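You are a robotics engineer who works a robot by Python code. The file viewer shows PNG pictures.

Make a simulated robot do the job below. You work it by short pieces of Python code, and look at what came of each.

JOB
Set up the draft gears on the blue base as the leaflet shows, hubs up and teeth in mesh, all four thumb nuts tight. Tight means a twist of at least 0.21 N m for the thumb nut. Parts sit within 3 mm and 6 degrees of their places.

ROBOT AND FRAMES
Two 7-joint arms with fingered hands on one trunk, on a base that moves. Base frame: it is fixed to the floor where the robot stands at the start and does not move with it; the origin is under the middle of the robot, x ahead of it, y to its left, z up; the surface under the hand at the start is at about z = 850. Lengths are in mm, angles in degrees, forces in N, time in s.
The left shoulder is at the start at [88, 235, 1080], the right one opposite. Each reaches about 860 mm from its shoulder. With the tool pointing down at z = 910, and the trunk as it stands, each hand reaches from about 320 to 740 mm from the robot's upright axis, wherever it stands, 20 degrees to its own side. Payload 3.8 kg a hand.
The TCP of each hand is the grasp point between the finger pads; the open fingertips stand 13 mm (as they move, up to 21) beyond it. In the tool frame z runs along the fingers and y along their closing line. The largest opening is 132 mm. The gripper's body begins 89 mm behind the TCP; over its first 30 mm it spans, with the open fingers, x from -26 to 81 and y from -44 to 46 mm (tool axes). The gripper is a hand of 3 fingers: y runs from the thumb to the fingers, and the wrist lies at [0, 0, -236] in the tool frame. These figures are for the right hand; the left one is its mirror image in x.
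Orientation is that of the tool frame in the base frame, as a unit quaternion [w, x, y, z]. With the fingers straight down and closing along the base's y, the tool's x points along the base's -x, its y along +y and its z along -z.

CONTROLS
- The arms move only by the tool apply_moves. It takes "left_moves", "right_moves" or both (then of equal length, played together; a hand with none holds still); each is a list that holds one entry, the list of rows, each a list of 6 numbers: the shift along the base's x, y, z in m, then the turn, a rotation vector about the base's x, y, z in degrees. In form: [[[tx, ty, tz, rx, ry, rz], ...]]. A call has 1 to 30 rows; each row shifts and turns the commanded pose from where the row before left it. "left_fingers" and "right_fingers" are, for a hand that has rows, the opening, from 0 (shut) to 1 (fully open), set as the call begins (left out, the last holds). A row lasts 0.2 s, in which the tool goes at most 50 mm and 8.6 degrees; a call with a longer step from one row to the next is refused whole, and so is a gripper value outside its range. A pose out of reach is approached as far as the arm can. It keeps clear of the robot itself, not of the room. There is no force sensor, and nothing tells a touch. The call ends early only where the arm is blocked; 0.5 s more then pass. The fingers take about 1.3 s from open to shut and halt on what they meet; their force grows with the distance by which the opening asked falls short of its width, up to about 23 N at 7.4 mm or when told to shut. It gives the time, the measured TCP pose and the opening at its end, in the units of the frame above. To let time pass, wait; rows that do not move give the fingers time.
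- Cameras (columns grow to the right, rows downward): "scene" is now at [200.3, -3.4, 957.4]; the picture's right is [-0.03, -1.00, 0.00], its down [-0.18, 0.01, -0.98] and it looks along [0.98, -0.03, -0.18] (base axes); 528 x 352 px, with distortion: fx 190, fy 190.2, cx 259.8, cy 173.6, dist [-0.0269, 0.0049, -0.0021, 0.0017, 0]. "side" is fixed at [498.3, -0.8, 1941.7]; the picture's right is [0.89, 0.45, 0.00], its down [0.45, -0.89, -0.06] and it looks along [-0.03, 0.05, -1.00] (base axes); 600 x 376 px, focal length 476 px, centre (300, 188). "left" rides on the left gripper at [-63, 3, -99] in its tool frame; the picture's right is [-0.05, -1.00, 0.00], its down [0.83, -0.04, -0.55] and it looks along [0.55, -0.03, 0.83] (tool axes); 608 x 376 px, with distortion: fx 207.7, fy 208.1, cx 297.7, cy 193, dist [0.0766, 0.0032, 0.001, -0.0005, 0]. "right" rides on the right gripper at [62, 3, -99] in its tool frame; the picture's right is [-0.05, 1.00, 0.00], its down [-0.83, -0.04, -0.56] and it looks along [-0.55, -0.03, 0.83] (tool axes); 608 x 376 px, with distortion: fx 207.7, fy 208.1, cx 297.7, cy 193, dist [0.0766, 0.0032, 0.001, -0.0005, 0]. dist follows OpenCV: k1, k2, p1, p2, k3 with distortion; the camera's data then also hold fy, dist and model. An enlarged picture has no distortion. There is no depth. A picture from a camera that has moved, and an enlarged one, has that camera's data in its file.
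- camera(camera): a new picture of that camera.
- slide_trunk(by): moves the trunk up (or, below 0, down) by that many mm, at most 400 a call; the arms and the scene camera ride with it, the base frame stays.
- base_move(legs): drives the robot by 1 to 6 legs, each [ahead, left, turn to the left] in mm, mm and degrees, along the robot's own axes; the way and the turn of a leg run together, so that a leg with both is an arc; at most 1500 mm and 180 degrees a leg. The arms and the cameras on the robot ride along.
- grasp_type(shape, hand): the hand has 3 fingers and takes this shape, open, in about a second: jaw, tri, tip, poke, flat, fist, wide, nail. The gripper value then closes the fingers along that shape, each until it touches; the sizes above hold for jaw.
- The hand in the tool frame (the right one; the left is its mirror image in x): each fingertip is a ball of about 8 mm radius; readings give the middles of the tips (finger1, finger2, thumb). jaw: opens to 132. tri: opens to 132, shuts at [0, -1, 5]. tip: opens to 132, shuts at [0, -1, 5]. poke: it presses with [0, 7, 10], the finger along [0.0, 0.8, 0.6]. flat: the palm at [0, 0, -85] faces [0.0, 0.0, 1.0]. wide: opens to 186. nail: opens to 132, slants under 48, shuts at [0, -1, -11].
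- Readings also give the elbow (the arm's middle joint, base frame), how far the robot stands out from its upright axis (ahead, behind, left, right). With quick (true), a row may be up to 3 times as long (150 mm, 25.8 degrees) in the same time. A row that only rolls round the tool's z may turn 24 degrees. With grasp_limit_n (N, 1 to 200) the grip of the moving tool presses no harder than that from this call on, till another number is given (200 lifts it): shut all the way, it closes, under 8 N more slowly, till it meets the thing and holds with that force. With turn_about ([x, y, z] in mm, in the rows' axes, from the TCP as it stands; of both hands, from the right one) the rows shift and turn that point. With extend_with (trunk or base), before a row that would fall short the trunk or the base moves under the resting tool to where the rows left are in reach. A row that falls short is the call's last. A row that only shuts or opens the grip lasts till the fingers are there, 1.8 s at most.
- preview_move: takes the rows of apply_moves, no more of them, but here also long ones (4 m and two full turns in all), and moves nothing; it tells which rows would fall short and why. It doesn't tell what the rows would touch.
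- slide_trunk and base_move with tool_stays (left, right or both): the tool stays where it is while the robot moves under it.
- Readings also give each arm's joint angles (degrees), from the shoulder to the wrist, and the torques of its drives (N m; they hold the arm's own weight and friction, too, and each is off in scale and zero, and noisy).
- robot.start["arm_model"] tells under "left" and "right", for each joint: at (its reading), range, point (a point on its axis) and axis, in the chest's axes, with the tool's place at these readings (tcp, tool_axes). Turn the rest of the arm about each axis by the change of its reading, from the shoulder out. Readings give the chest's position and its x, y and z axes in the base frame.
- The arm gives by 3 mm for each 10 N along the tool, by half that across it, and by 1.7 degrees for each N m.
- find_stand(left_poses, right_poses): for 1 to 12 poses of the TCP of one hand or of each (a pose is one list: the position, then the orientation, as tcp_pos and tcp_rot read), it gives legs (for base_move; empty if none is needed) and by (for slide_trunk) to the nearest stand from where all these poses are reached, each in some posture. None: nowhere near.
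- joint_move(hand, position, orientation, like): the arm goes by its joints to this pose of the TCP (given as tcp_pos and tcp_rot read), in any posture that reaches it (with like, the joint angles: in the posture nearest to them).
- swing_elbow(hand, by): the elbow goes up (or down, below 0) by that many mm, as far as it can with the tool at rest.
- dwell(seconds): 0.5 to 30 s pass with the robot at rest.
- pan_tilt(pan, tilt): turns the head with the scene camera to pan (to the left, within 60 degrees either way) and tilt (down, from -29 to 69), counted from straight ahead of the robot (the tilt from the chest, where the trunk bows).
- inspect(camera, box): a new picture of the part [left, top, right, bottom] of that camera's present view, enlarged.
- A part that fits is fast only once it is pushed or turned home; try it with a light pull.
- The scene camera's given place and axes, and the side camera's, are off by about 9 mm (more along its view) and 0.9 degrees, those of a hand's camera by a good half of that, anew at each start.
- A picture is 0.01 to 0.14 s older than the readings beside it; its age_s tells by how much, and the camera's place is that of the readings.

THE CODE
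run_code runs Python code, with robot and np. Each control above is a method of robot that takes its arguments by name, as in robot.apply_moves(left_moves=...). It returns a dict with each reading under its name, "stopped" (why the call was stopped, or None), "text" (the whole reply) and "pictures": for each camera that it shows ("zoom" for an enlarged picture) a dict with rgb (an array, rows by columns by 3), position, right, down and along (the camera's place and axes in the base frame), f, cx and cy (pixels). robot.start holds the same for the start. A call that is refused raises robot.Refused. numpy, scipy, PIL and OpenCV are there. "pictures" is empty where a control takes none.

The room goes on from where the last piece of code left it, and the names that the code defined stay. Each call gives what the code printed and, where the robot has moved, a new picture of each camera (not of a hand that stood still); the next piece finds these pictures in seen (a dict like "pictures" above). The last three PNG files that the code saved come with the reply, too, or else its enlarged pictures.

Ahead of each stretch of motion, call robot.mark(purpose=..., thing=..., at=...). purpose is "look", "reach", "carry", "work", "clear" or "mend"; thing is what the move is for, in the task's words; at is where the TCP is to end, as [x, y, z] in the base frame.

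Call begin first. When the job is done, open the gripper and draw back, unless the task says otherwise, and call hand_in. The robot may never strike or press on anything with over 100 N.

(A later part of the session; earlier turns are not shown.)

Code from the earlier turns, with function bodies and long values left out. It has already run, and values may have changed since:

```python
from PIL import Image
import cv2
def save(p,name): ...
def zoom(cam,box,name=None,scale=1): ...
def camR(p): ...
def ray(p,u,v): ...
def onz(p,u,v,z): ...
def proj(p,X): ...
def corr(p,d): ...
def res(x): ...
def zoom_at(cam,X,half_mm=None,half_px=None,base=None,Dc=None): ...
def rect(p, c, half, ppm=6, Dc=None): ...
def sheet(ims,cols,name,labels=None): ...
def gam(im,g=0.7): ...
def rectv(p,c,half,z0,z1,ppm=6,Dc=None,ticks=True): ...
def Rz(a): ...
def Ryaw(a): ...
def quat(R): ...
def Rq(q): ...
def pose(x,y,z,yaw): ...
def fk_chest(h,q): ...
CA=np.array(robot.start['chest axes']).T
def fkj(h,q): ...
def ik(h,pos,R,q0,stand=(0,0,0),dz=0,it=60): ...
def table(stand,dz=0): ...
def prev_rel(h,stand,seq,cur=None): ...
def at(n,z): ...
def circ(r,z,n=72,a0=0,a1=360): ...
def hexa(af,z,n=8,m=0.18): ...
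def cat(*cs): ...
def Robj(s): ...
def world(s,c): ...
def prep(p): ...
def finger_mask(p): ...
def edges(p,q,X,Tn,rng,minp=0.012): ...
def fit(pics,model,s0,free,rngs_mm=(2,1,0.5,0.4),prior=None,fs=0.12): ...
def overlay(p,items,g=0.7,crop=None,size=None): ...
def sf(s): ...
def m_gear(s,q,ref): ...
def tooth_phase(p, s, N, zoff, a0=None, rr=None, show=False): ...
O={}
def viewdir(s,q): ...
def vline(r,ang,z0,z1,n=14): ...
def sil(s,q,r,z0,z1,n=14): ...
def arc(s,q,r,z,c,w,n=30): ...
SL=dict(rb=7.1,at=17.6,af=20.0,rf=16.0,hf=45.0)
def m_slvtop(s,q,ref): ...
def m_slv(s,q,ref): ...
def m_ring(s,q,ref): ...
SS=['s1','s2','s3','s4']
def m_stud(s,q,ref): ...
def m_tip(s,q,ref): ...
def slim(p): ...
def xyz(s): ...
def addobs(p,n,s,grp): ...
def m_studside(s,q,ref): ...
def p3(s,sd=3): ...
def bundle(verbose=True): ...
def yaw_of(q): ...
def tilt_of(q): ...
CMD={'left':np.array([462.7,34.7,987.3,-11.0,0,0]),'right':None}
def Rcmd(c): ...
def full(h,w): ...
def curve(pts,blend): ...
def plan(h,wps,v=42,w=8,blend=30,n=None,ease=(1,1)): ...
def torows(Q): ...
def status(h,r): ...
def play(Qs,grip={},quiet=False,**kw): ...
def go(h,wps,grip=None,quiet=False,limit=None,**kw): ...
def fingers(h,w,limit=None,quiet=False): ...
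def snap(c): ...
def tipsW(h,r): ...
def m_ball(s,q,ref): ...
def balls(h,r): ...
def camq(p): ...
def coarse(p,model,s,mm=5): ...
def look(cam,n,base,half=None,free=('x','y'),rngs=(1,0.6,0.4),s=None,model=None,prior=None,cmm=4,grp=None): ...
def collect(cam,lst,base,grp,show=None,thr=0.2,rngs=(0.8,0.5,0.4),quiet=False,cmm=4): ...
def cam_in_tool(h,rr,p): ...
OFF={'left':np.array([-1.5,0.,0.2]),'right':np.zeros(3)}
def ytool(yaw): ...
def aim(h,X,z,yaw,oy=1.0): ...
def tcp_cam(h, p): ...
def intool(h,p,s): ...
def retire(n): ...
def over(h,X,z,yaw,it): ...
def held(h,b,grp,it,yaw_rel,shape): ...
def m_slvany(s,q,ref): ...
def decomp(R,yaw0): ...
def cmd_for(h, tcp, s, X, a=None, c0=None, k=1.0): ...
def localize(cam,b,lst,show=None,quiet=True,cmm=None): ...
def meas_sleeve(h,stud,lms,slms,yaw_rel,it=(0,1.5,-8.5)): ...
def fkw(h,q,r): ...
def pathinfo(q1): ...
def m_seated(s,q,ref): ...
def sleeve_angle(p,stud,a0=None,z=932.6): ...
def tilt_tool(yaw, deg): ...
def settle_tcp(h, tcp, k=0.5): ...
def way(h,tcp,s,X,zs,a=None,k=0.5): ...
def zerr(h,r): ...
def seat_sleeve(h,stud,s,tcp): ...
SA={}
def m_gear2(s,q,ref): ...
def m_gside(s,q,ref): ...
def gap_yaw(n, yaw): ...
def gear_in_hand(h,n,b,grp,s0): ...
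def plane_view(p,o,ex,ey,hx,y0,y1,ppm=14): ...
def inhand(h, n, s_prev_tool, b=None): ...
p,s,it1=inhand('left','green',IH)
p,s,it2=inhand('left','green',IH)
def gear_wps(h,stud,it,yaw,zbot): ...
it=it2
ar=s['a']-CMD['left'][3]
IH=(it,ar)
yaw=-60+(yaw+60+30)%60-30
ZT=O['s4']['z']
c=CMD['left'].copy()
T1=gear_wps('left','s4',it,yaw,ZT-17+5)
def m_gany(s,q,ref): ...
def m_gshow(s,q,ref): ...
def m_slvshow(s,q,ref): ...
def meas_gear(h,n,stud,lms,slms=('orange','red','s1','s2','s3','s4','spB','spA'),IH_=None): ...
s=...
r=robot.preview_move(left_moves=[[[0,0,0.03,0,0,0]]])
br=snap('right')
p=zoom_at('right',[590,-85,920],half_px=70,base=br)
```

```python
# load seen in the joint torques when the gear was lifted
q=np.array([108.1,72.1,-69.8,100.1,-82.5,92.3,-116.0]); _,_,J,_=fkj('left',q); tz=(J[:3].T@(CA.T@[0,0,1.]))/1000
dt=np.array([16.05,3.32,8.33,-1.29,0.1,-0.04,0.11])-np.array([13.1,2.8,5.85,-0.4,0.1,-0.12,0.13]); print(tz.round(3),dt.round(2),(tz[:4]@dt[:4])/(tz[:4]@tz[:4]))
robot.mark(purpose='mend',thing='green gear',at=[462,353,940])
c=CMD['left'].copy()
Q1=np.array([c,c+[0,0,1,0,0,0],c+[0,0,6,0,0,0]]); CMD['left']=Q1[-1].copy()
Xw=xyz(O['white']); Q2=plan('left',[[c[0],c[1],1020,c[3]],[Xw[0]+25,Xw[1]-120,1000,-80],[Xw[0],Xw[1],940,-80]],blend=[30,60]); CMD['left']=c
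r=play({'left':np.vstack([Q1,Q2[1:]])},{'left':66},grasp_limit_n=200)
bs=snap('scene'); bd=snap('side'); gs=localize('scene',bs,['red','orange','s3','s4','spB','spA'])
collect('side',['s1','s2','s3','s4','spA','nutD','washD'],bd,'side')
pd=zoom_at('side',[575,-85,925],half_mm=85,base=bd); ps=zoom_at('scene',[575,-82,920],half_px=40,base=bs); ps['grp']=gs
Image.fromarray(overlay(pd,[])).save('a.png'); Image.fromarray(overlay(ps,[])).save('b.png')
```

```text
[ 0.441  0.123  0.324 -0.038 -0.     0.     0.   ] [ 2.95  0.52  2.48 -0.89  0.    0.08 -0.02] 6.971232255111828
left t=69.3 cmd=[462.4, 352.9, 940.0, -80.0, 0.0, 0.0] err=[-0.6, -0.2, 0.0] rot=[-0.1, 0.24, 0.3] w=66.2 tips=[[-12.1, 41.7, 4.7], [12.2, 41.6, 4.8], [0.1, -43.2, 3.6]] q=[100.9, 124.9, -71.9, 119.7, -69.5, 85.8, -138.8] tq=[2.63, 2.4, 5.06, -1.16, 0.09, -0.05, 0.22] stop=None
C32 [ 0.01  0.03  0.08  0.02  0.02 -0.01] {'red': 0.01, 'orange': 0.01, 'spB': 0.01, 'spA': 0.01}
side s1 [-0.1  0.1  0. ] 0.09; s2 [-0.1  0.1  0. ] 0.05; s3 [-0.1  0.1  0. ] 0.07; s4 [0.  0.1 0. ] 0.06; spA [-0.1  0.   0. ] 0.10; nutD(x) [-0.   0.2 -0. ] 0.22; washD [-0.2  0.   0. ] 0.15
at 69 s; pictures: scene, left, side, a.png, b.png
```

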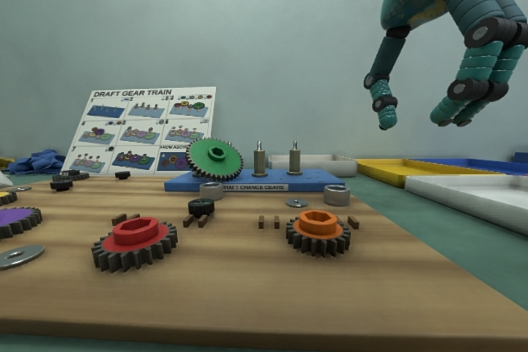

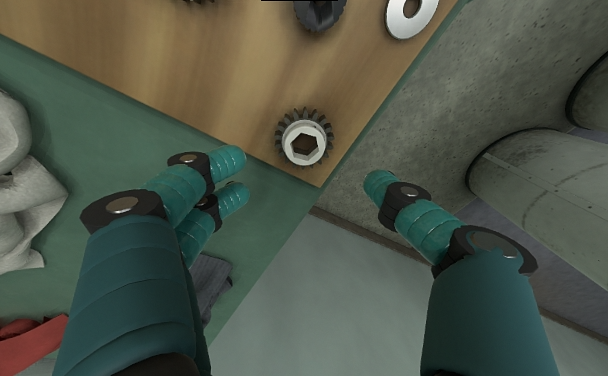

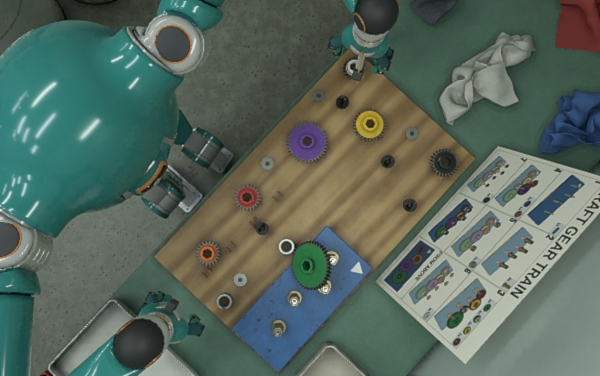

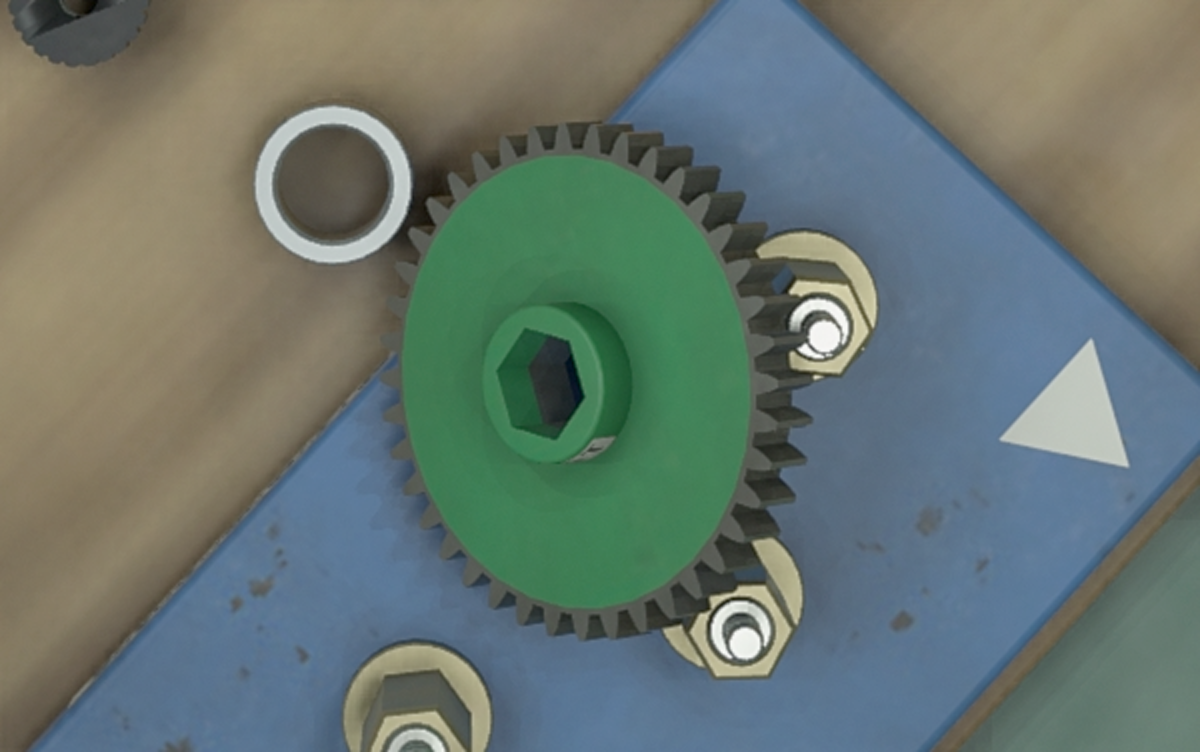

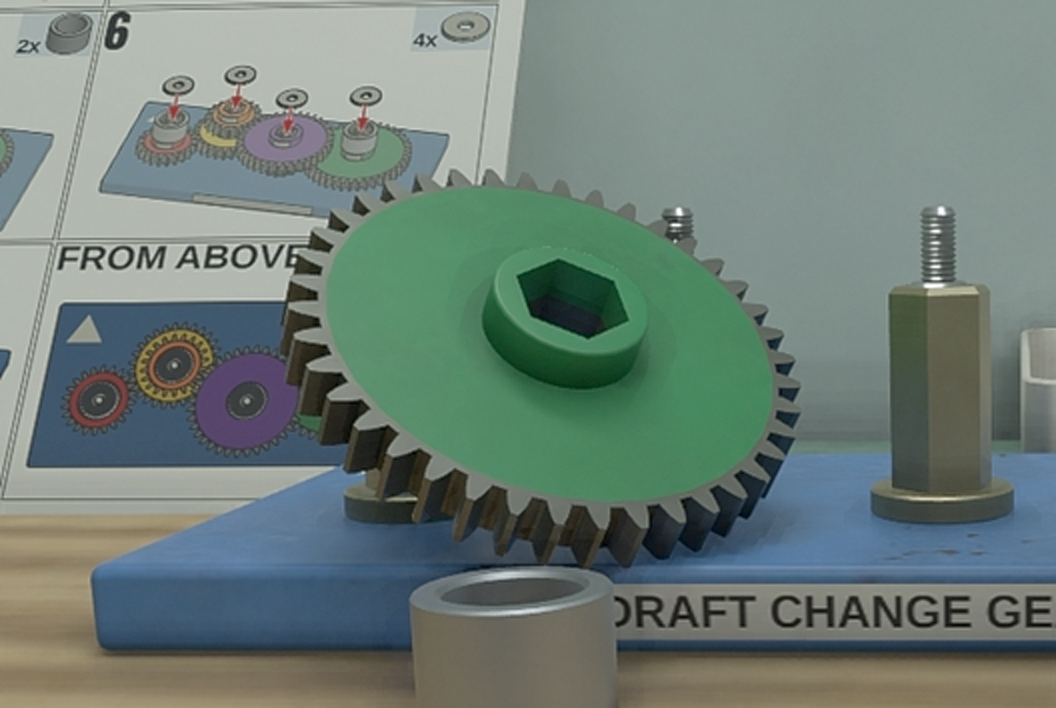

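```python
def tri(*obs):
    A_=np.zeros((3,3)); b_=np.zeros(3)
    for p,u,v in obs:
        o,d=ray(camq(p),u,v); M=np.eye(3)-np.outer(d,d); A_+=M; b_+=M@o
    return np.linalg.solve(A_,b_)
Xh=tri((pd,541/2,383/2),(ps,571/2,299/2)); print(Xh)
nv=np.array([-0.88,-0.47,0])*np.sin(np.radians(38))+[0,0,np.cos(np.radians(38))]; ax=np.cross([0,0,1],nv); ax=ax/np.linalg.norm(ax)*38
best=None
for a in range(0,60,10):
    s=dict(O['green'],x=Xh[0],y=Xh[1],z=Xh[2],tx=ax[0],ty=ax[1],a=float(a))
    s=fit([pd,ps],m_gear,s,['x','y','z','a','tx','ty'],(3,2,1,0.6,0.4))
    if best is None or s['inl']>best['inl']: best=s
sg=best; print(sf(sg)); Rg=Robj(sg); nv=Rg[:,2]; print(nv,np.degrees(np.arccos(nv[2])))
sheet([overlay(pd,[(m_gear,sg)],crop=1.4,size=500),overlay(ps,[(m_gear,sg)],crop=1.4,size=500)],2,'a.png')
print('tooth',tooth_phase(pd,sg,40,-10),tooth_phase(ps,sg,40,-10))
Cm=xyz(sg)+Rg@[0,0,-16]; print('mid',Cm)
a_=np.radians(np.arange(0,360,2)); rim=np.c_[52.5*np.cos(a_),52.5*np.sin(a_),np.full(len(a_),-22)]@Rg.T+xyz(sg); print('lowest',rim[rim[:,2].argmin()])
# hand as spheres (tool frame), by half opening
def hand_spheres(w):
    S_=[]
    for x,sg_,r0 in ((12,1,8),(-12,1,8),(0,-1,9)):
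        y=w/2+r0; kn=[(y,2.4,r0),(0.72*y+23,-19,9.5),(0.6*y+33,-42,11),(38,-90,12)]
        S_.append([x,sg_*(y+4),9,3.5])
        for (ya,za,ra),(yb,zb,rb) in zip(kn[:-1],kn[1:]):
            for t in np.linspace(0,1,5): S_.append([x,sg_*(ya+(yb-ya)*t),za+(zb-za)*t,ra+(rb-ra)*t])
    return np.array(S_)
def clear_of(Xs,rad):
    out={}
    for n in SS:
        c=xyz(O[n]); d=np.hypot(Xs[:,0]-c[0],Xs[:,1]-c[1]); z=Xs[:,2]
        f=lambda R_,top: np.hypot(np.maximum(d-R_,0),np.maximum(z-top,0))
        out[n]=(np.minimum(np.minimum(f(11.6,c[2]-17),f(4,c[2])),f(16,c[2]-60))-rad).min()
    out['base']=(Xs[:,2]-rad-(ZT-66)).min(); return out
up=np.array([0,0,1.])-nv*nv[2]; up/=np.linalg.norm(up); hz=np.cross(nv,up)
for ang in range(55,130,5):
    for sgn in (1,-1):
        yv=sgn*(np.cos(np.radians(ang))*up+np.sin(np.radians(ang))*hz); Rt=np.c_[np.cross(yv,-nv),yv,-nv]; t=Cm+nv*2.4
        Sp=hand_spheres(116); cl=clear_of(np.vstack([Sp[:,:3]@Rt.T+t+nv*k for k in (0,10,20,30)]),np.tile(Sp[:,3],4))
        print(ang,'fingers left' if sgn==1 else 'thumb left  ',{k:round(v) for k,v in cl.items()},'yaw',round(decomp(Rt,0)[0]))
```

```text
[564.10154077 -90.41348466 931.85945184]
{'x': 564.04, 'y': -90.81, 'z': 932.11, 'a': 17.51, 'af': 20.6, 'rd': 45.62, 'hh': 10.0, 'rms': 0.11, 'n': 238.0, 'inl': 230.0, 'rh': 16.0, 'tx': 17.43, 'ty': -36.31}
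[-0.58284206 -0.27980174  0.76289325] 40.280071064458966
tooth (np.float64(2.7444210883927056), np.float64(0.0890457079690082), 40) (np.float64(2.9860553996272547), np.float64(0.13078115195313805), 40)
mid [573.36667306 -86.33132844 919.90251284]
lowest [ 540.70234855 -101.87215368  881.38271721]
55 fingers left {'s1': 23, 's2': 36, 's3': -2, 's4': 57, 'base': 2} yaw -9
55 thumb left   {'s1': 27, 's2': 32, 's3': -10, 's4': 52, 'base': -4} yaw 171
60 fingers left {'s1': 25, 's2': 34, 's3': -6, 's4': 54, 'base': 5} yaw -4
60 thumb left   {'s1': 30, 's2': 30, 's3': -10, 's4': 51, 'base': -1} yaw 176
65 fingers left {'s1': 28, 's2': 31, 's3': -10, 's4': 52, 'base': 9} yaw 1
65 thumb left   {'s1': 34, 's2': 28, 's3': -10, 's4': 51, 'base': 2} yaw -179
70 fingers left {'s1': 31, 's2': 29, 's3': -10, 's4': 51, 'base': 13} yaw 6
70 thumb left   {'s1': 37, 's2': 24, 's3': -11, 's4': 52, 'base': 6} yaw -174
75 fingers left {'s1': 35, 's2': 27, 's3': -10, 's4': 51, 'base': 16} yaw 11
75 thumb left   {'s1': 41, 's2': 20, 's3': -11, 's4': 51, 'base': 9} yaw -169
80 fingers left {'s1': 38, 's2': 23, 's3': -11, 's4': 52, 'base': 20} yaw 16
80 thumb left   {'s1': 44, 's2': 16, 's3': -10, 's4': 50, 'base': 13} yaw -164
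85 fingers left {'s1': 42, 's2': 19, 's3': -10, 's4': 55, 'base': 24} yaw 21
85 thumb left   {'s1': 48, 's2': 13, 's3': -10, 's4': 51, 'base': 17} yaw -159
90 fingers left {'s1': 45, 's2': 16, 's3': -6, 's4': 58, 'base': 21} yaw 26
90 thumb left   {'s1': 51, 's2': 9, 's3': -11, 's4': 52, 'base': 21} yaw -154
95 fingers left {'s1': 49, 's2': 12, 's3': 0, 's4': 62, 'base': 17} yaw 31
95 thumb left   {'s1': 53, 's2': 4, 's3': -10, 's4': 55, 'base': 24} yaw -149
100 fingers left {'s1': 52, 's2': 8, 's3': 6, 's4': 66, 'base': 13} yaw 36
100 thumb left   {'s1': 56, 's2': 1, 's3': -5, 's4': 58, 'base': 20} yaw -144
105 fingers left {'s1': 54, 's2': 4, 's3': 12, 's4': 71, 'base': 9} yaw 41
105 thumb left   {'s1': 57, 's2': -1, 's3': 0, 's4': 62, 'base': 16} yaw -139
110 fingers left {'s1': 57, 's2': 0, 's3': 19, 's4': 77, 'base': 6} yaw 46
110 thumb left   {'s1': 54, 's2': -1, 's3': 7, 's4': 67, 'base': 13} yaw -134
115 fingers left {'s1': 57, 's2': -2, 's3': 25, 's4': 82, 'base': 2} yaw 51
115 thumb left   {'s1': 51, 's2': -5, 's3': 13, 's4': 72, 'base': 9} yaw -129
120 fingers left {'s1': 53, 's2': -2, 's3': 31, 's4': 88, 'base': -1} yaw 56
120 thumb left   {'s1': 48, 's2': -8, 's3': 19, 's4': 77, 'base': 5} yaw -124
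125 fingers left {'s1': 50, 's2': -6, 's3': 37, 's4': 94, 'base': -4} yaw 61
125 thumb left   {'s1': 44, 's2': -6, 's3': 26, 's4': 83, 'base': 2} yaw -119
at 69 s; pictures: a.png
```

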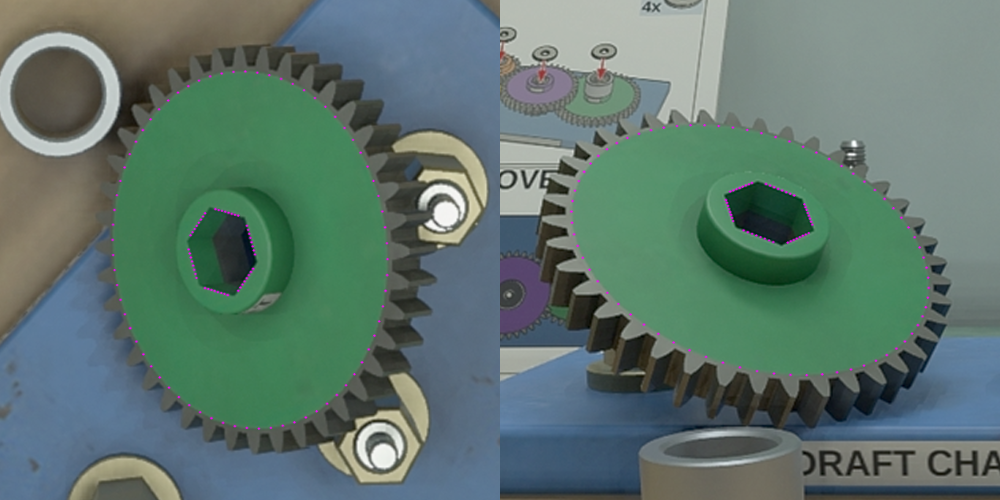

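```python
yaw=37.5; tl=[sg['tx'],sg['ty']]
def tilted(k,depth=6.0):
    Rt=Rcmd([0,0,0,yaw]+tl); t=xyz(sg)+nv*(-10-depth+2.4+k)+Rt[:,1]*0.3-OFF['right']; return list(t)+[yaw]+tl
def gear_clear(Xs,rad):
    L=(Xs-xyz(sg))@Rg; d=np.hypot(L[:,0],L[:,1]); f=lambda R_,z0,z1: np.hypot(np.maximum(d-R_,0),np.maximum(np.maximum(L[:,2]-z1,z0-L[:,2]),0))
    return (np.minimum(f(52.5,-22,-10),f(16,-10,0))-rad).min()
def check(Q,w):
    Sp=hand_spheres(w); out=[]
    for c in Q:
        Xs=Sp[:,:3]@Rcmd(c).T+c[:3]; cl=clear_of(Xs,Sp[:,3]); cl['gear']=gear_clear(Xs,Sp[:,3]); out.append(cl)
    return {k:round(min(o[k] for o in out),1) for k in out[0]}
OFF['right']=np.array([-0.5,0.5,0.])
Qa=plan('right',[tilted(95),tilted(32)],blend=35); print(len(Qa),check(Qa,114)); print(check([np.array(tilted(k)) for k in range(0,33,4)],114))
print(robot.preview_move(right_moves=[torows(np.vstack([Qa,[tilted(0)]]))])['text'])
print(np.round(tilted(0),1))
```

```text
13 {'s1': np.float64(67.2), 's2': np.float64(30.1), 's3': np.float64(10.0), 's4': np.float64(65.4), 'base': np.float64(35.9), 'gear': np.float64(20.3)}
{'s1': np.float64(51.3), 's2': np.float64(5.9), 's3': np.float64(8.3), 's4': np.float64(68.4), 'base': np.float64(11.5), 'gear': np.float64(4.9)}
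every row is in reach
right fingertips at the last pose, as now bent (base frame): [[550.0, -67.0, 906.0], [564.0, -55.0, 921.0], [593.0, -112.0, 923.0]]
[572.3 -87.3 921.7  37.5  17.4 -36.3]
at 69 s; pictures: scene, side
```

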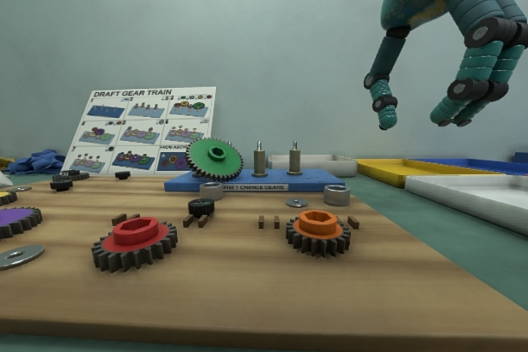

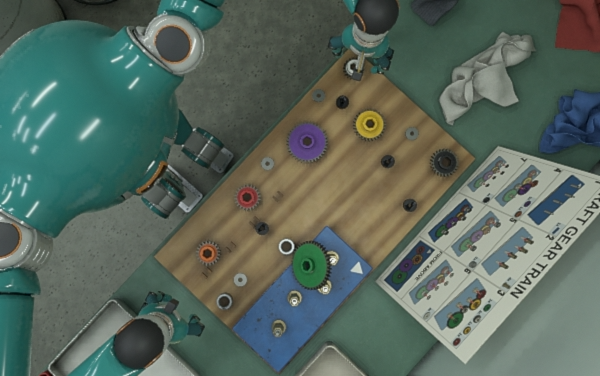

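```python
robot.mark(purpose='mend',thing='green gear',at=[572,-87,922])
r=play({'right':Qa},{'right':114},grasp_limit_n=200)
b=snap('right'); p=zoom_at('right',xyz(sg)-10*nv,half_mm=62,base=b)
s=coarse(p,m_gear,sg,4); s=fit([p],m_gear,s,['x','y','z','a','tx','ty'],(1.5,0.8,0.5,0.3)); it,Rr=intool('right',p,s)
print(sf(s),it.round(2),Rr[:,2].round(3))
Image.fromarray(overlay(p,[(m_gear,s)],crop=1.6,size=600)).save('a.png')
bs=snap('scene'); gs=localize('scene',bs,['red','orange','s3','s4','spB','spA']); ps=zoom_at('scene',[570,-100,945],half_px=50,base=bs); ps['grp']=gs
t,Rt=tcp_cam('right',b); Sp=hand_spheres(114); Xs=Sp[:,:3]@Rt.T+t
Image.fromarray(overlay(ps,[(m_ball,dict(x=X[0],y=X[1],z=X[2],r=rr)) for X,rr in list(zip(Xs,Sp[:,3]))[1::5]]+[(m_ball,dict(x=X[0],y=X[1],z=X[2],r=rr)) for X,rr in list(zip(Xs,Sp[:,3]))[33::5]])).save('b.png')
```

```text
right t=72.2 cmd=[553.6, -96.2, 946.1, 37.5, 17.4, -36.3] err=[-0.3, -0.9, -0.3] rot=[-0.1, 0.08, -0.26] w=114.4 tips=[[12.2, 64.2, 5.4], [-11.8, 64.3, 5.0], [0.8, -66.8, 4.8]] q=[115.4, 51.9, -70.4, 118.5, -116.7, 70.6, 140.0] tq=[13.51, 3.47, 6.49, -0.5, -0.41, -0.35, -0.02] stop=None
{'x': 562.21, 'y': -90.72, 'z': 931.51, 'a': 16.85, 'af': 20.6, 'rd': 45.62, 'hh': 10.0, 'rms': 0.06, 'n': 89.0, 'inl': 88.0, 'rh': 16.0, 'tx': 17.61, 'ty': -36.56} [ 1.63  1.34 17.44] [ 0.01  -0.002 -1.   ]
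C33 [ 0.04 -0.12  0.2   0.03  0.04  0.01] {'red': 0.0, 'orange': 0.05, 'spB': 0.04, 'spA': 0.01}
at 72 s; pictures: scene, right, side, a.png, b.png
```

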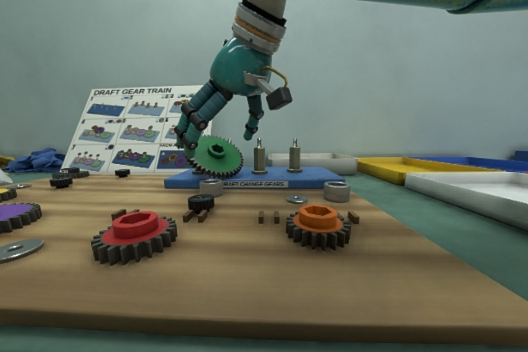

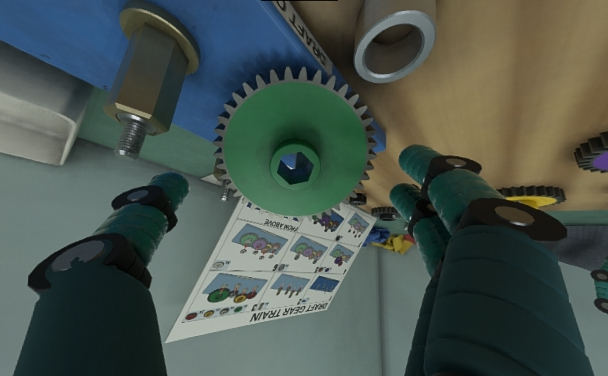

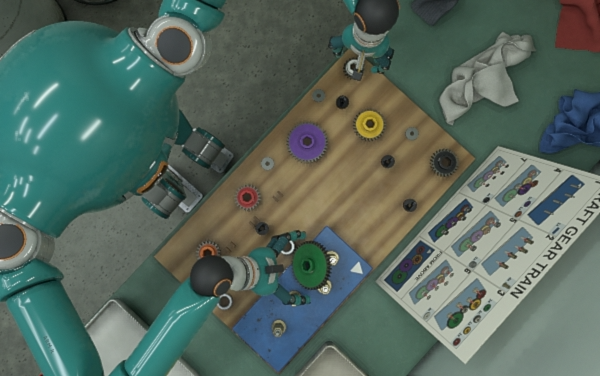

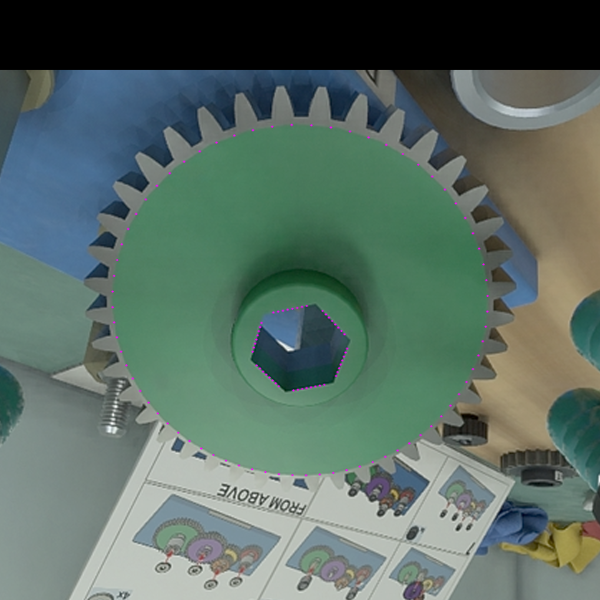

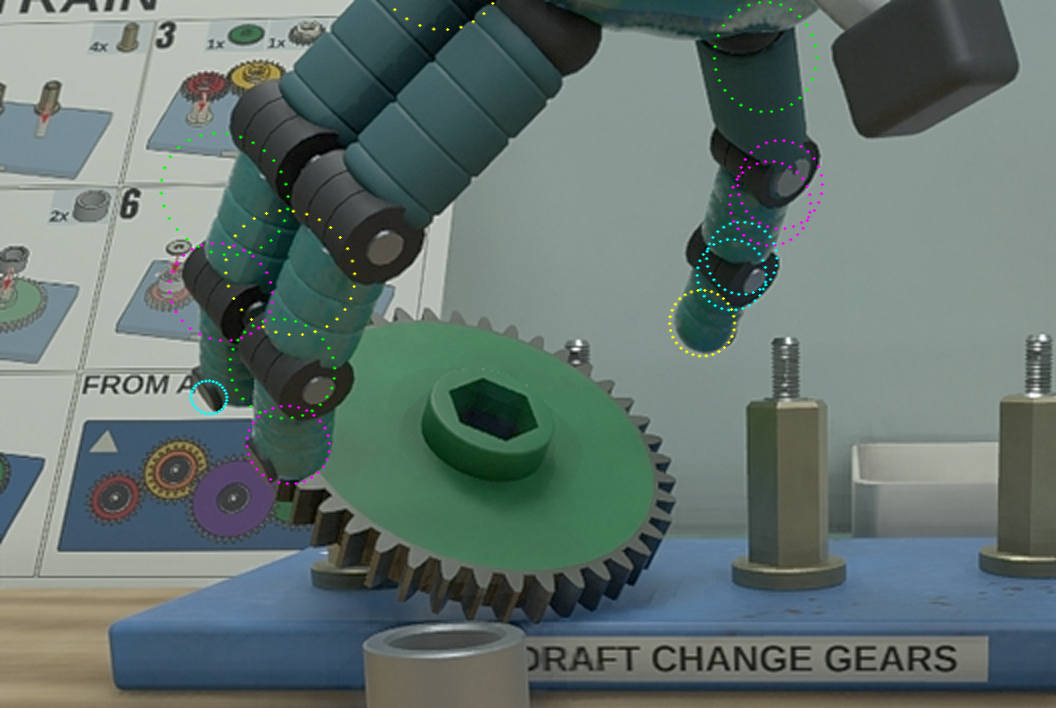

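```python
c=CMD['right'].copy(); Rt=Rcmd(c); w1=c.copy(); w1[:3]+=Rt@[1.5,1.4,12]; w2=c.copy(); w2[:3]+=Rt@[1.5,1.4,31.2]
r=go('right',[w1,w2],v=9,blend=4)
b=snap('right'); t,Rt=tcp_cam('right',b); X=t+Rt@[0,0,-13.7]; s0=dict(s,x=X[0],y=X[1],z=X[2])
p,s=gear_in_hand('right','green',b,None,s0); it,Rr=intool('right',p,s); print(sf(s),it.round(2),Rr[:,2].round(3))
assert abs(it[2]+13.6)<1.5 and abs(it[1])<2.5
r=fingers('right',0,limit=200)
b=snap('right'); p,s=gear_in_hand('right','green',b,None,s); it,Rr=intool('right',p,s); print(sf(s),it.round(2),Rr[:,2].round(3))
Image.fromarray(overlay(p,[(m_gear,s)],crop=1.7,size=700)).save('a.png')
```

```text
right t=73.8 cmd=[570.2, -87.1, 921.2, 37.5, 17.4, -36.3] err=[0.2, 0.6, -1.0] rot=[-0.1, 0.08, -0.26] w=114.4 tips=[[12.2, 64.2, 5.4], [-11.8, 64.3, 5.0], [0.8, -66.8, 4.8]] q=[113.1, 48.6, -71.9, 114.7, -120.2, 68.8, 139.3] tq=[14.12, 3.58, 6.4, -0.3, -0.51, -0.32, 0.03] stop=None
{'x': 562.68, 'y': -92.04, 'z': 930.66, 'a': 17.08, 'af': 20.6, 'rd': 45.62, 'hh': 10.0, 'rms': 0.07, 'n': 96.0, 'inl': 95.0, 'rh': 16.0, 'tx': 17.55, 'ty': -36.66} [  0.61  -0.87 -14.11] [ 0.012 -0.001 -1.   ]
right t=75.1 cmd=[570.2, -87.1, 921.2, 37.5, 17.4, -36.3] err=[0.2, 0.3, -1.2] rot=[-0.21, 0.28, -0.15] w=98.4 tips=[[12.6, 55.8, 6.1], [-11.6, 54.6, 4.9], [0.1, -58.8, 3.7]] q=[113.1, 48.7, -72.0, 114.7, -120.2, 68.8, 139.3] tq=[14.58, 4.11, 6.98, -0.38, -0.55, -0.58, -0.04] stop=None
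{'x': 562.67, 'y': -92.04, 'z': 930.57, 'a': 16.98, 'af': 20.6, 'rd': 45.62, 'hh': 10.0, 'rms': 0.07, 'n': 95.0, 'inl': 94.0, 'rh': 16.0, 'tx': 17.53, 'ty': -36.63} [  0.4   -0.59 -14.09] [ 0.012 -0.001 -1.   ]
at 75 s; pictures: scene, right, side, a.png
```

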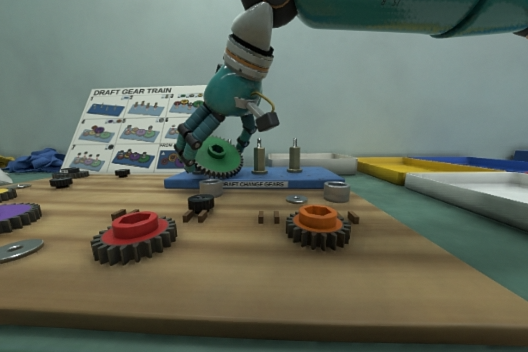

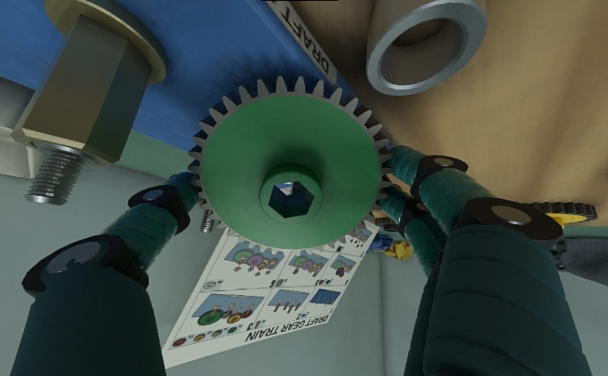

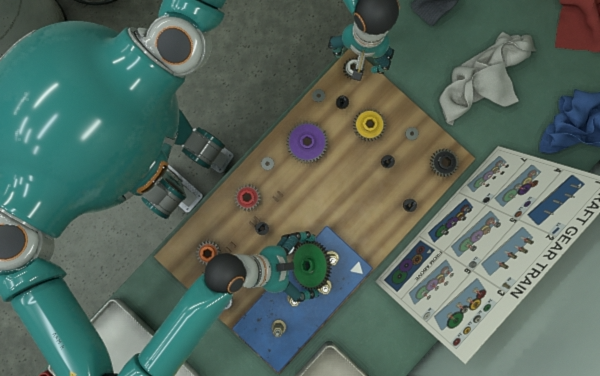

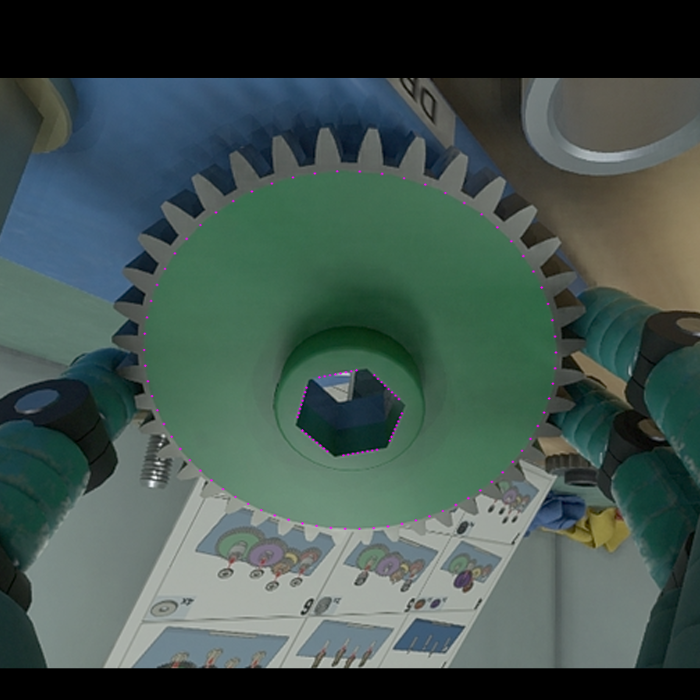

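```python
c=CMD['right'].copy(); w1=c.copy(); w1[:3]+=nv*12+[0,0,3]; w2=w1.copy(); w2[:3]+=nv*8+[0,0,8]
r=go('right',[w1,w2],v=7,blend=4)
IH=(it,s['a']-CMD['right'][3]); p,s,it=inhand('right','green',IH); print(sf(s),it.round(2),intool('right',p,s)[1][:,2].round(3))
Image.fromarray(overlay(p,[(m_gear,s)],crop=1.7,size=500)).save('a.png')
bd=snap('side'); p4=zoom_at('side',xyz(O['s4']),half_mm=30,base=bd); s4=sleeve_angle(p4,'s4',z=ZT-17); print(sf(s4))
```

```text
right t=77.0 cmd=[558.5, -92.7, 947.4, 37.5, 17.4, -36.3] err=[-0.1, -1.5, -0.4] rot=[-0.21, 0.28, -0.15] w=92.6 tips=[[12.2, 52.0, 6.1], [-11.8, 55.4, 5.5], [-0.5, -56.8, 4.6]] q=[114.9, 50.9, -69.6, 117.4, -116.7, 71.2, 139.3] tq=[17.93, 3.89, 9.4, -0.74, -1.29, -0.8, 0.02] stop=None
{'x': 551.2, 'y': -96.72, 'z': 956.72, 'a': 18.86, 'af': 20.6, 'rd': 45.62, 'hh': 10.0, 'rms': 0.07, 'n': 111.0, 'inl': 108.0, 'rh': 16.0, 'tx': 17.93, 'ty': -36.48} [ -1.46  -0.56 -12.63] [ 0.014 -0.007 -1.   ]
{'rb': 7.25, 'at': 17.9, 'af': 20.0, 'rf': 15.95, 'hf': 43.3, 'x': 573.48, 'y': -241.29, 'z': 932.04, 'a': 30.25, 'rms': 0.11, 'n': 50.0, 'inl': 50.0}
at 77 s; pictures: scene, right, side, a.png
```

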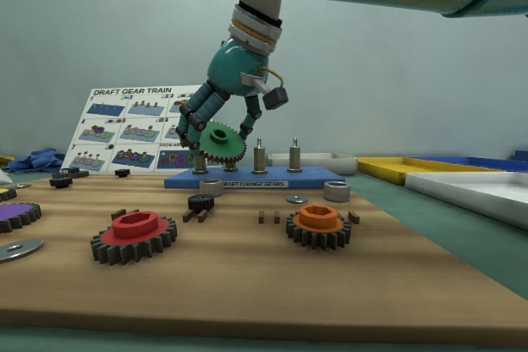

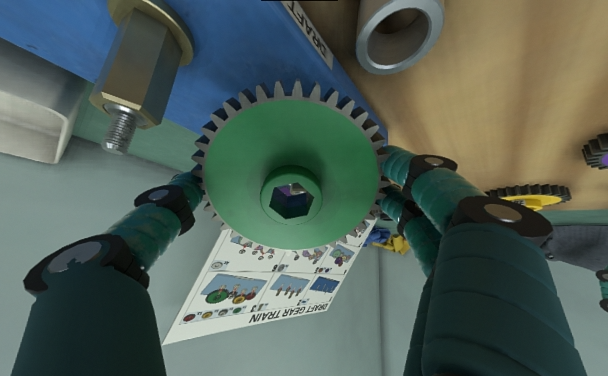

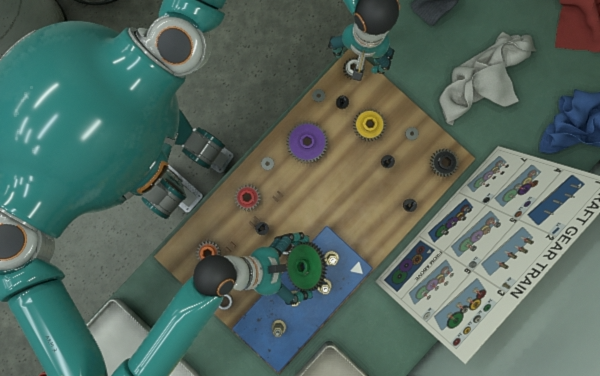

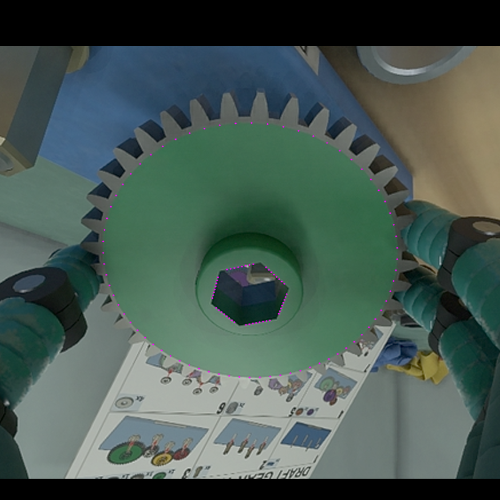

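```python
IH=(it,s['a']-CMD['right'][3]); c=CMD['right'].copy()
Q=plan('right',[[556,-105,980,49,0,0]],v=12,w=6.5); print(len(Q),check(Q,100))
r=play({'right':Q})
p,s,it=inhand('right','green',IH); print(sf(s),it.round(2),intool('right',p,s)[1][:,2].round(3))
Image.fromarray(overlay(p,[(m_gear,s)],crop=1.7,size=500)).save('a.png')
```

```text
10 {'s1': np.float64(58.7), 's2': np.float64(24.6), 's3': np.float64(16.3), 's4': np.float64(75.7), 'base': np.float64(38.2), 'gear': np.float64(15.1)}
right t=79.0 cmd=[556.0, -105.0, 980.0, 49.0, 0.0, 0.0] err=[0.5, -0.2, 0.4] rot=[0.26, -0.01, 0.18] w=92.5 tips=[[12.2, 52.0, 6.1], [-11.8, 55.4, 5.5], [-0.5, -56.8, 4.6]] q=[127.5, 33.1, -71.1, 73.3, -79.1, 99.6, 99.6] tq=[20.48, 5.61, 7.34, -1.07, 0.13, 0.03, -0.04] stop=None
{'x': 558.21, 'y': -103.8, 'z': 991.59, 'a': 30.41, 'af': 20.6, 'rd': 45.62, 'hh': 10.0, 'rms': 0.04, 'n': 113.0, 'inl': 109.0, 'rh': 16.0, 'tx': 0.91, 'ty': 0.29} [ -1.71  -0.71 -12.25] [ 0.006 -0.009 -1.   ]
at 79 s; pictures: scene, right, side, a.png
```

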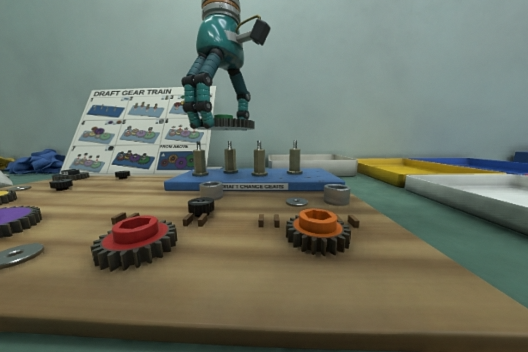

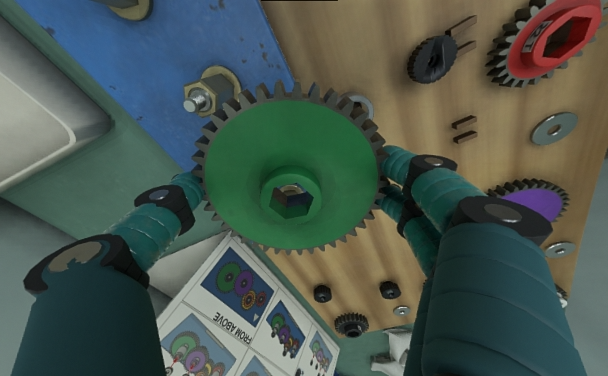

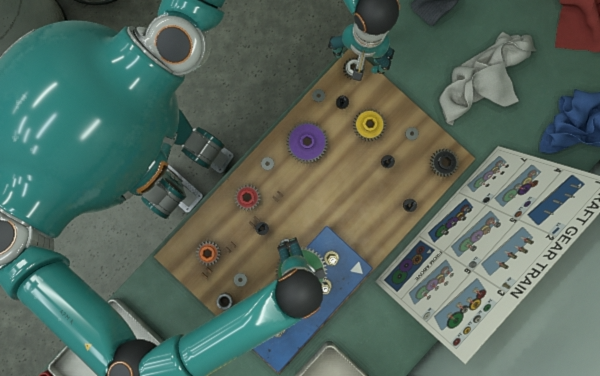

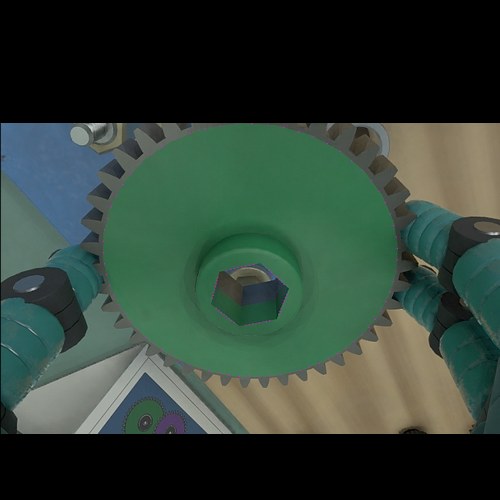

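```python
SA['s4']=30.35; ar=s['a']-CMD['right'][3]; IH=(it,ar); yaw=SA['s4']-ar; yaw=109+(yaw-109+30)%60-30
robot.mark(purpose='carry',thing='green gear',at=[573,-241,900])
T1=gear_wps('right','s4',it,yaw,ZT-17+4.5)
tl_=Ryaw(yaw)@np.array([-0.009,-0.006,0])*57.3*-1; print(yaw,T1,tl_)
r=go('right',[[T1[0],T1[1],974,yaw],T1],blend=8,v=18,w=7)
s,tcp,p,ps=meas_gear('right','green','s4',['s1','s2','s3','spA','nutD','red','washC','orange','purple','spB','yellow','washB','nutB','nutC'])
```

```text
108.93969388399262 [np.float64(573.6147038257232), np.float64(-243.67535088646994), np.float64(946.2872097420714), np.float64(108.93969388399262)] [-0.15780474 -0.5993685  -0.        ]
right t=81.8 cmd=[573.6, -243.7, 946.3, 108.9, 0.0, 0.0] err=[1.1, -0.3, 0.4] rot=[-0.19, 0.13, 0.12] w=92.6 tips=[[12.2, 52.0, 6.1], [-11.8, 55.4, 5.5], [0.3, -55.9, 4.4]] q=[117.8, 49.1, -68.3, 79.3, -83.8, 99.9, 27.4] tq=[19.82, 5.72, 7.94, -0.3, -0.01, -0.12, 0.04] stop=None
R34 [ 0.17  0.52  0.05 -0.02  0.03 -0.05] {'s1': 0.05, 's2': 0.04, 's3': 0.03, 'spA': 0.04, 'nutD': 0.05, 'red': 0.09, 'washC': 0.07, 'purple': 0.02, 'washB': 0.02, 'nutB': 0.05}
C35 [ 0.14  0.12 -0.02  0.03  0.   -0.05] {'orange': 0.07, 'red': 0.03, 's2': 0.14, 'spB': 0.13, 'spA': 0.04}
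{'x': 574.33, 'y': -242.81, 'z': 957.66, 'a': 90.51, 'af': 20.6, 'rd': 45.62, 'hh': 10.0, 'rms': 0.06, 'n': 118.0, 'inl': 114.0, 'rh': 16.0, 'tx': -0.34, 'ty': 0.62}
bottom-sleevetop [ 0.86 -1.62  3.63] hex diff 0.16 in tool [ -1.82  -0.61 -12.03] tcp-cmd [ 0.69 -1.11 -0.65]
at 82 s; pictures: scene, right, side, a.png, b.png
```

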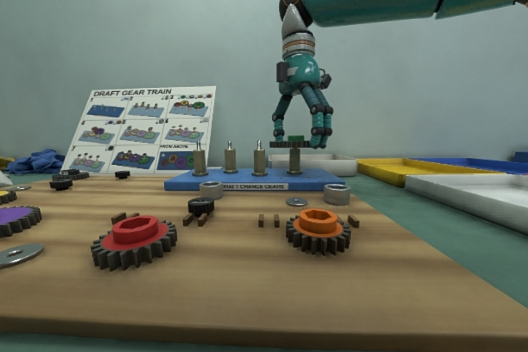

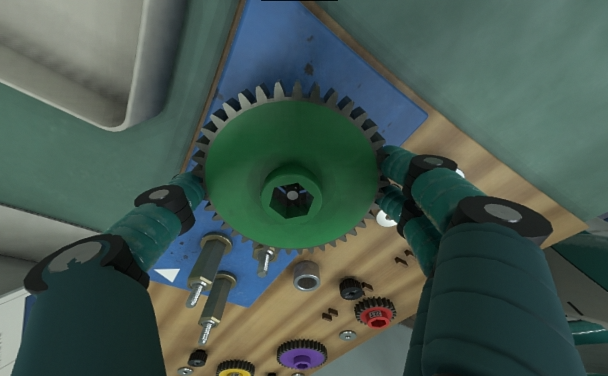

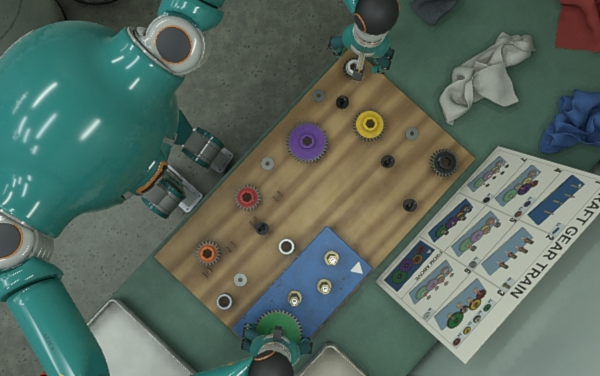

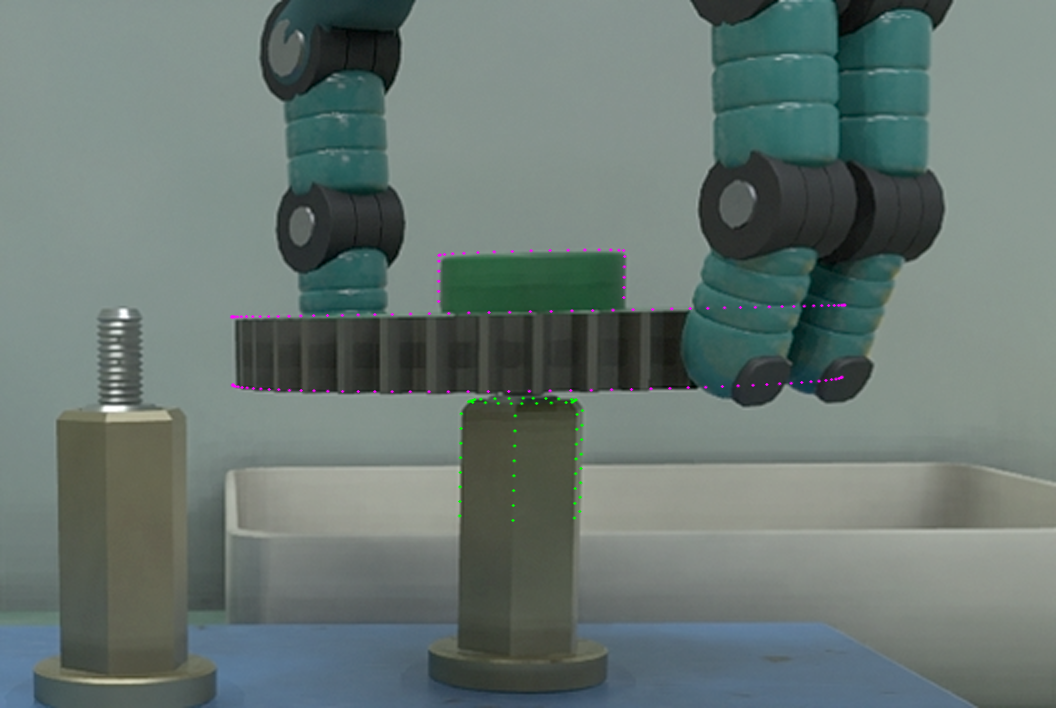

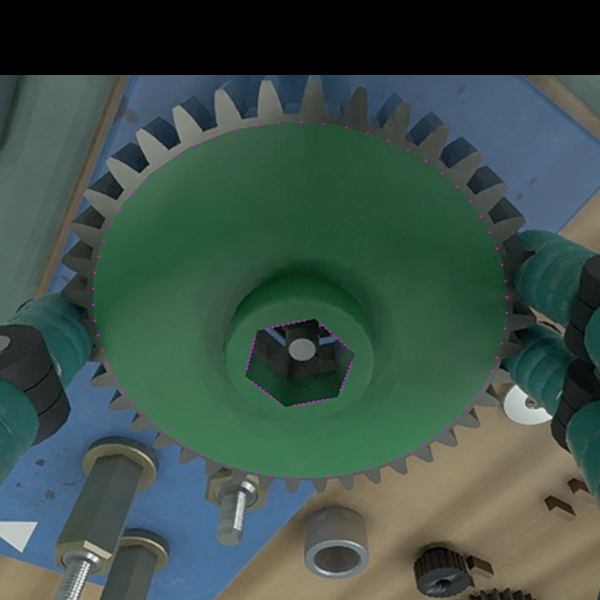

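```python
IH=(intool('right',p,s)[0],s['a']-CMD['right'][3]); X=xyz(O['s4']); aT=s['a']-((s['a']-SA['s4']+30)%60-30)
W=way('right',tcp,s,X,[ZT-17+22+1.6],a=aT,k=0.2)
r=go('right',W,n=2)
s,tcp,p,ps=meas_gear('right','green','s4',['s1','s2','s3','spA','nutD','red','washC','purple','washB','nutB'])
```

```text
right t=82.4 cmd=[572.9, -242.4, 944.1, 108.8, 0.3, -0.6] err=[0.7, -1.1, -0.7] rot=[-0.03, 0.26, 0.28] w=92.6 tips=[[12.2, 52.0, 6.1], [-11.8, 55.4, 5.5], [0.3, -55.9, 4.4]] q=[117.5, 49.4, -68.2, 80.3, -84.1, 99.1, 28.0] tq=[19.69, 4.77, 7.93, -0.39, -0.02, -0.08, 0.03] stop=None
R36 [ 0.2  -0.16 -0.5  -0.08  0.04  0.03] {'s1': 0.02, 's2': 0.03, 's3': 0.01, 'spA': 0.06, 'nutD': 0.03, 'red': 0.07, 'washC': 0.09, 'purple': 0.05, 'washB': 0.04, 'nutB': 0.06}
C37 [ 0.12  0.08 -0.02  0.04  0.   -0.04] {'orange': 0.06, 'red': 0.03, 's2': 0.12, 'spB': 0.12, 'spA': 0.04}
{'x': 573.71, 'y': -240.93, 'z': 955.52, 'a': 90.6, 'af': 20.6, 'rd': 45.62, 'hh': 10.0, 'rms': 0.06, 'n': 117.0, 'inl': 113.0, 'rh': 16.0, 'tx': 0.01, 'ty': -0.02}
bottom-sleevetop [0.49 0.4  1.48] hex diff 0.25 in tool [ -1.83  -0.6  -12.03] tcp-cmd [ 0.96 -0.39 -0.63]
at 82 s; pictures: scene, side, a.png, b.png
```

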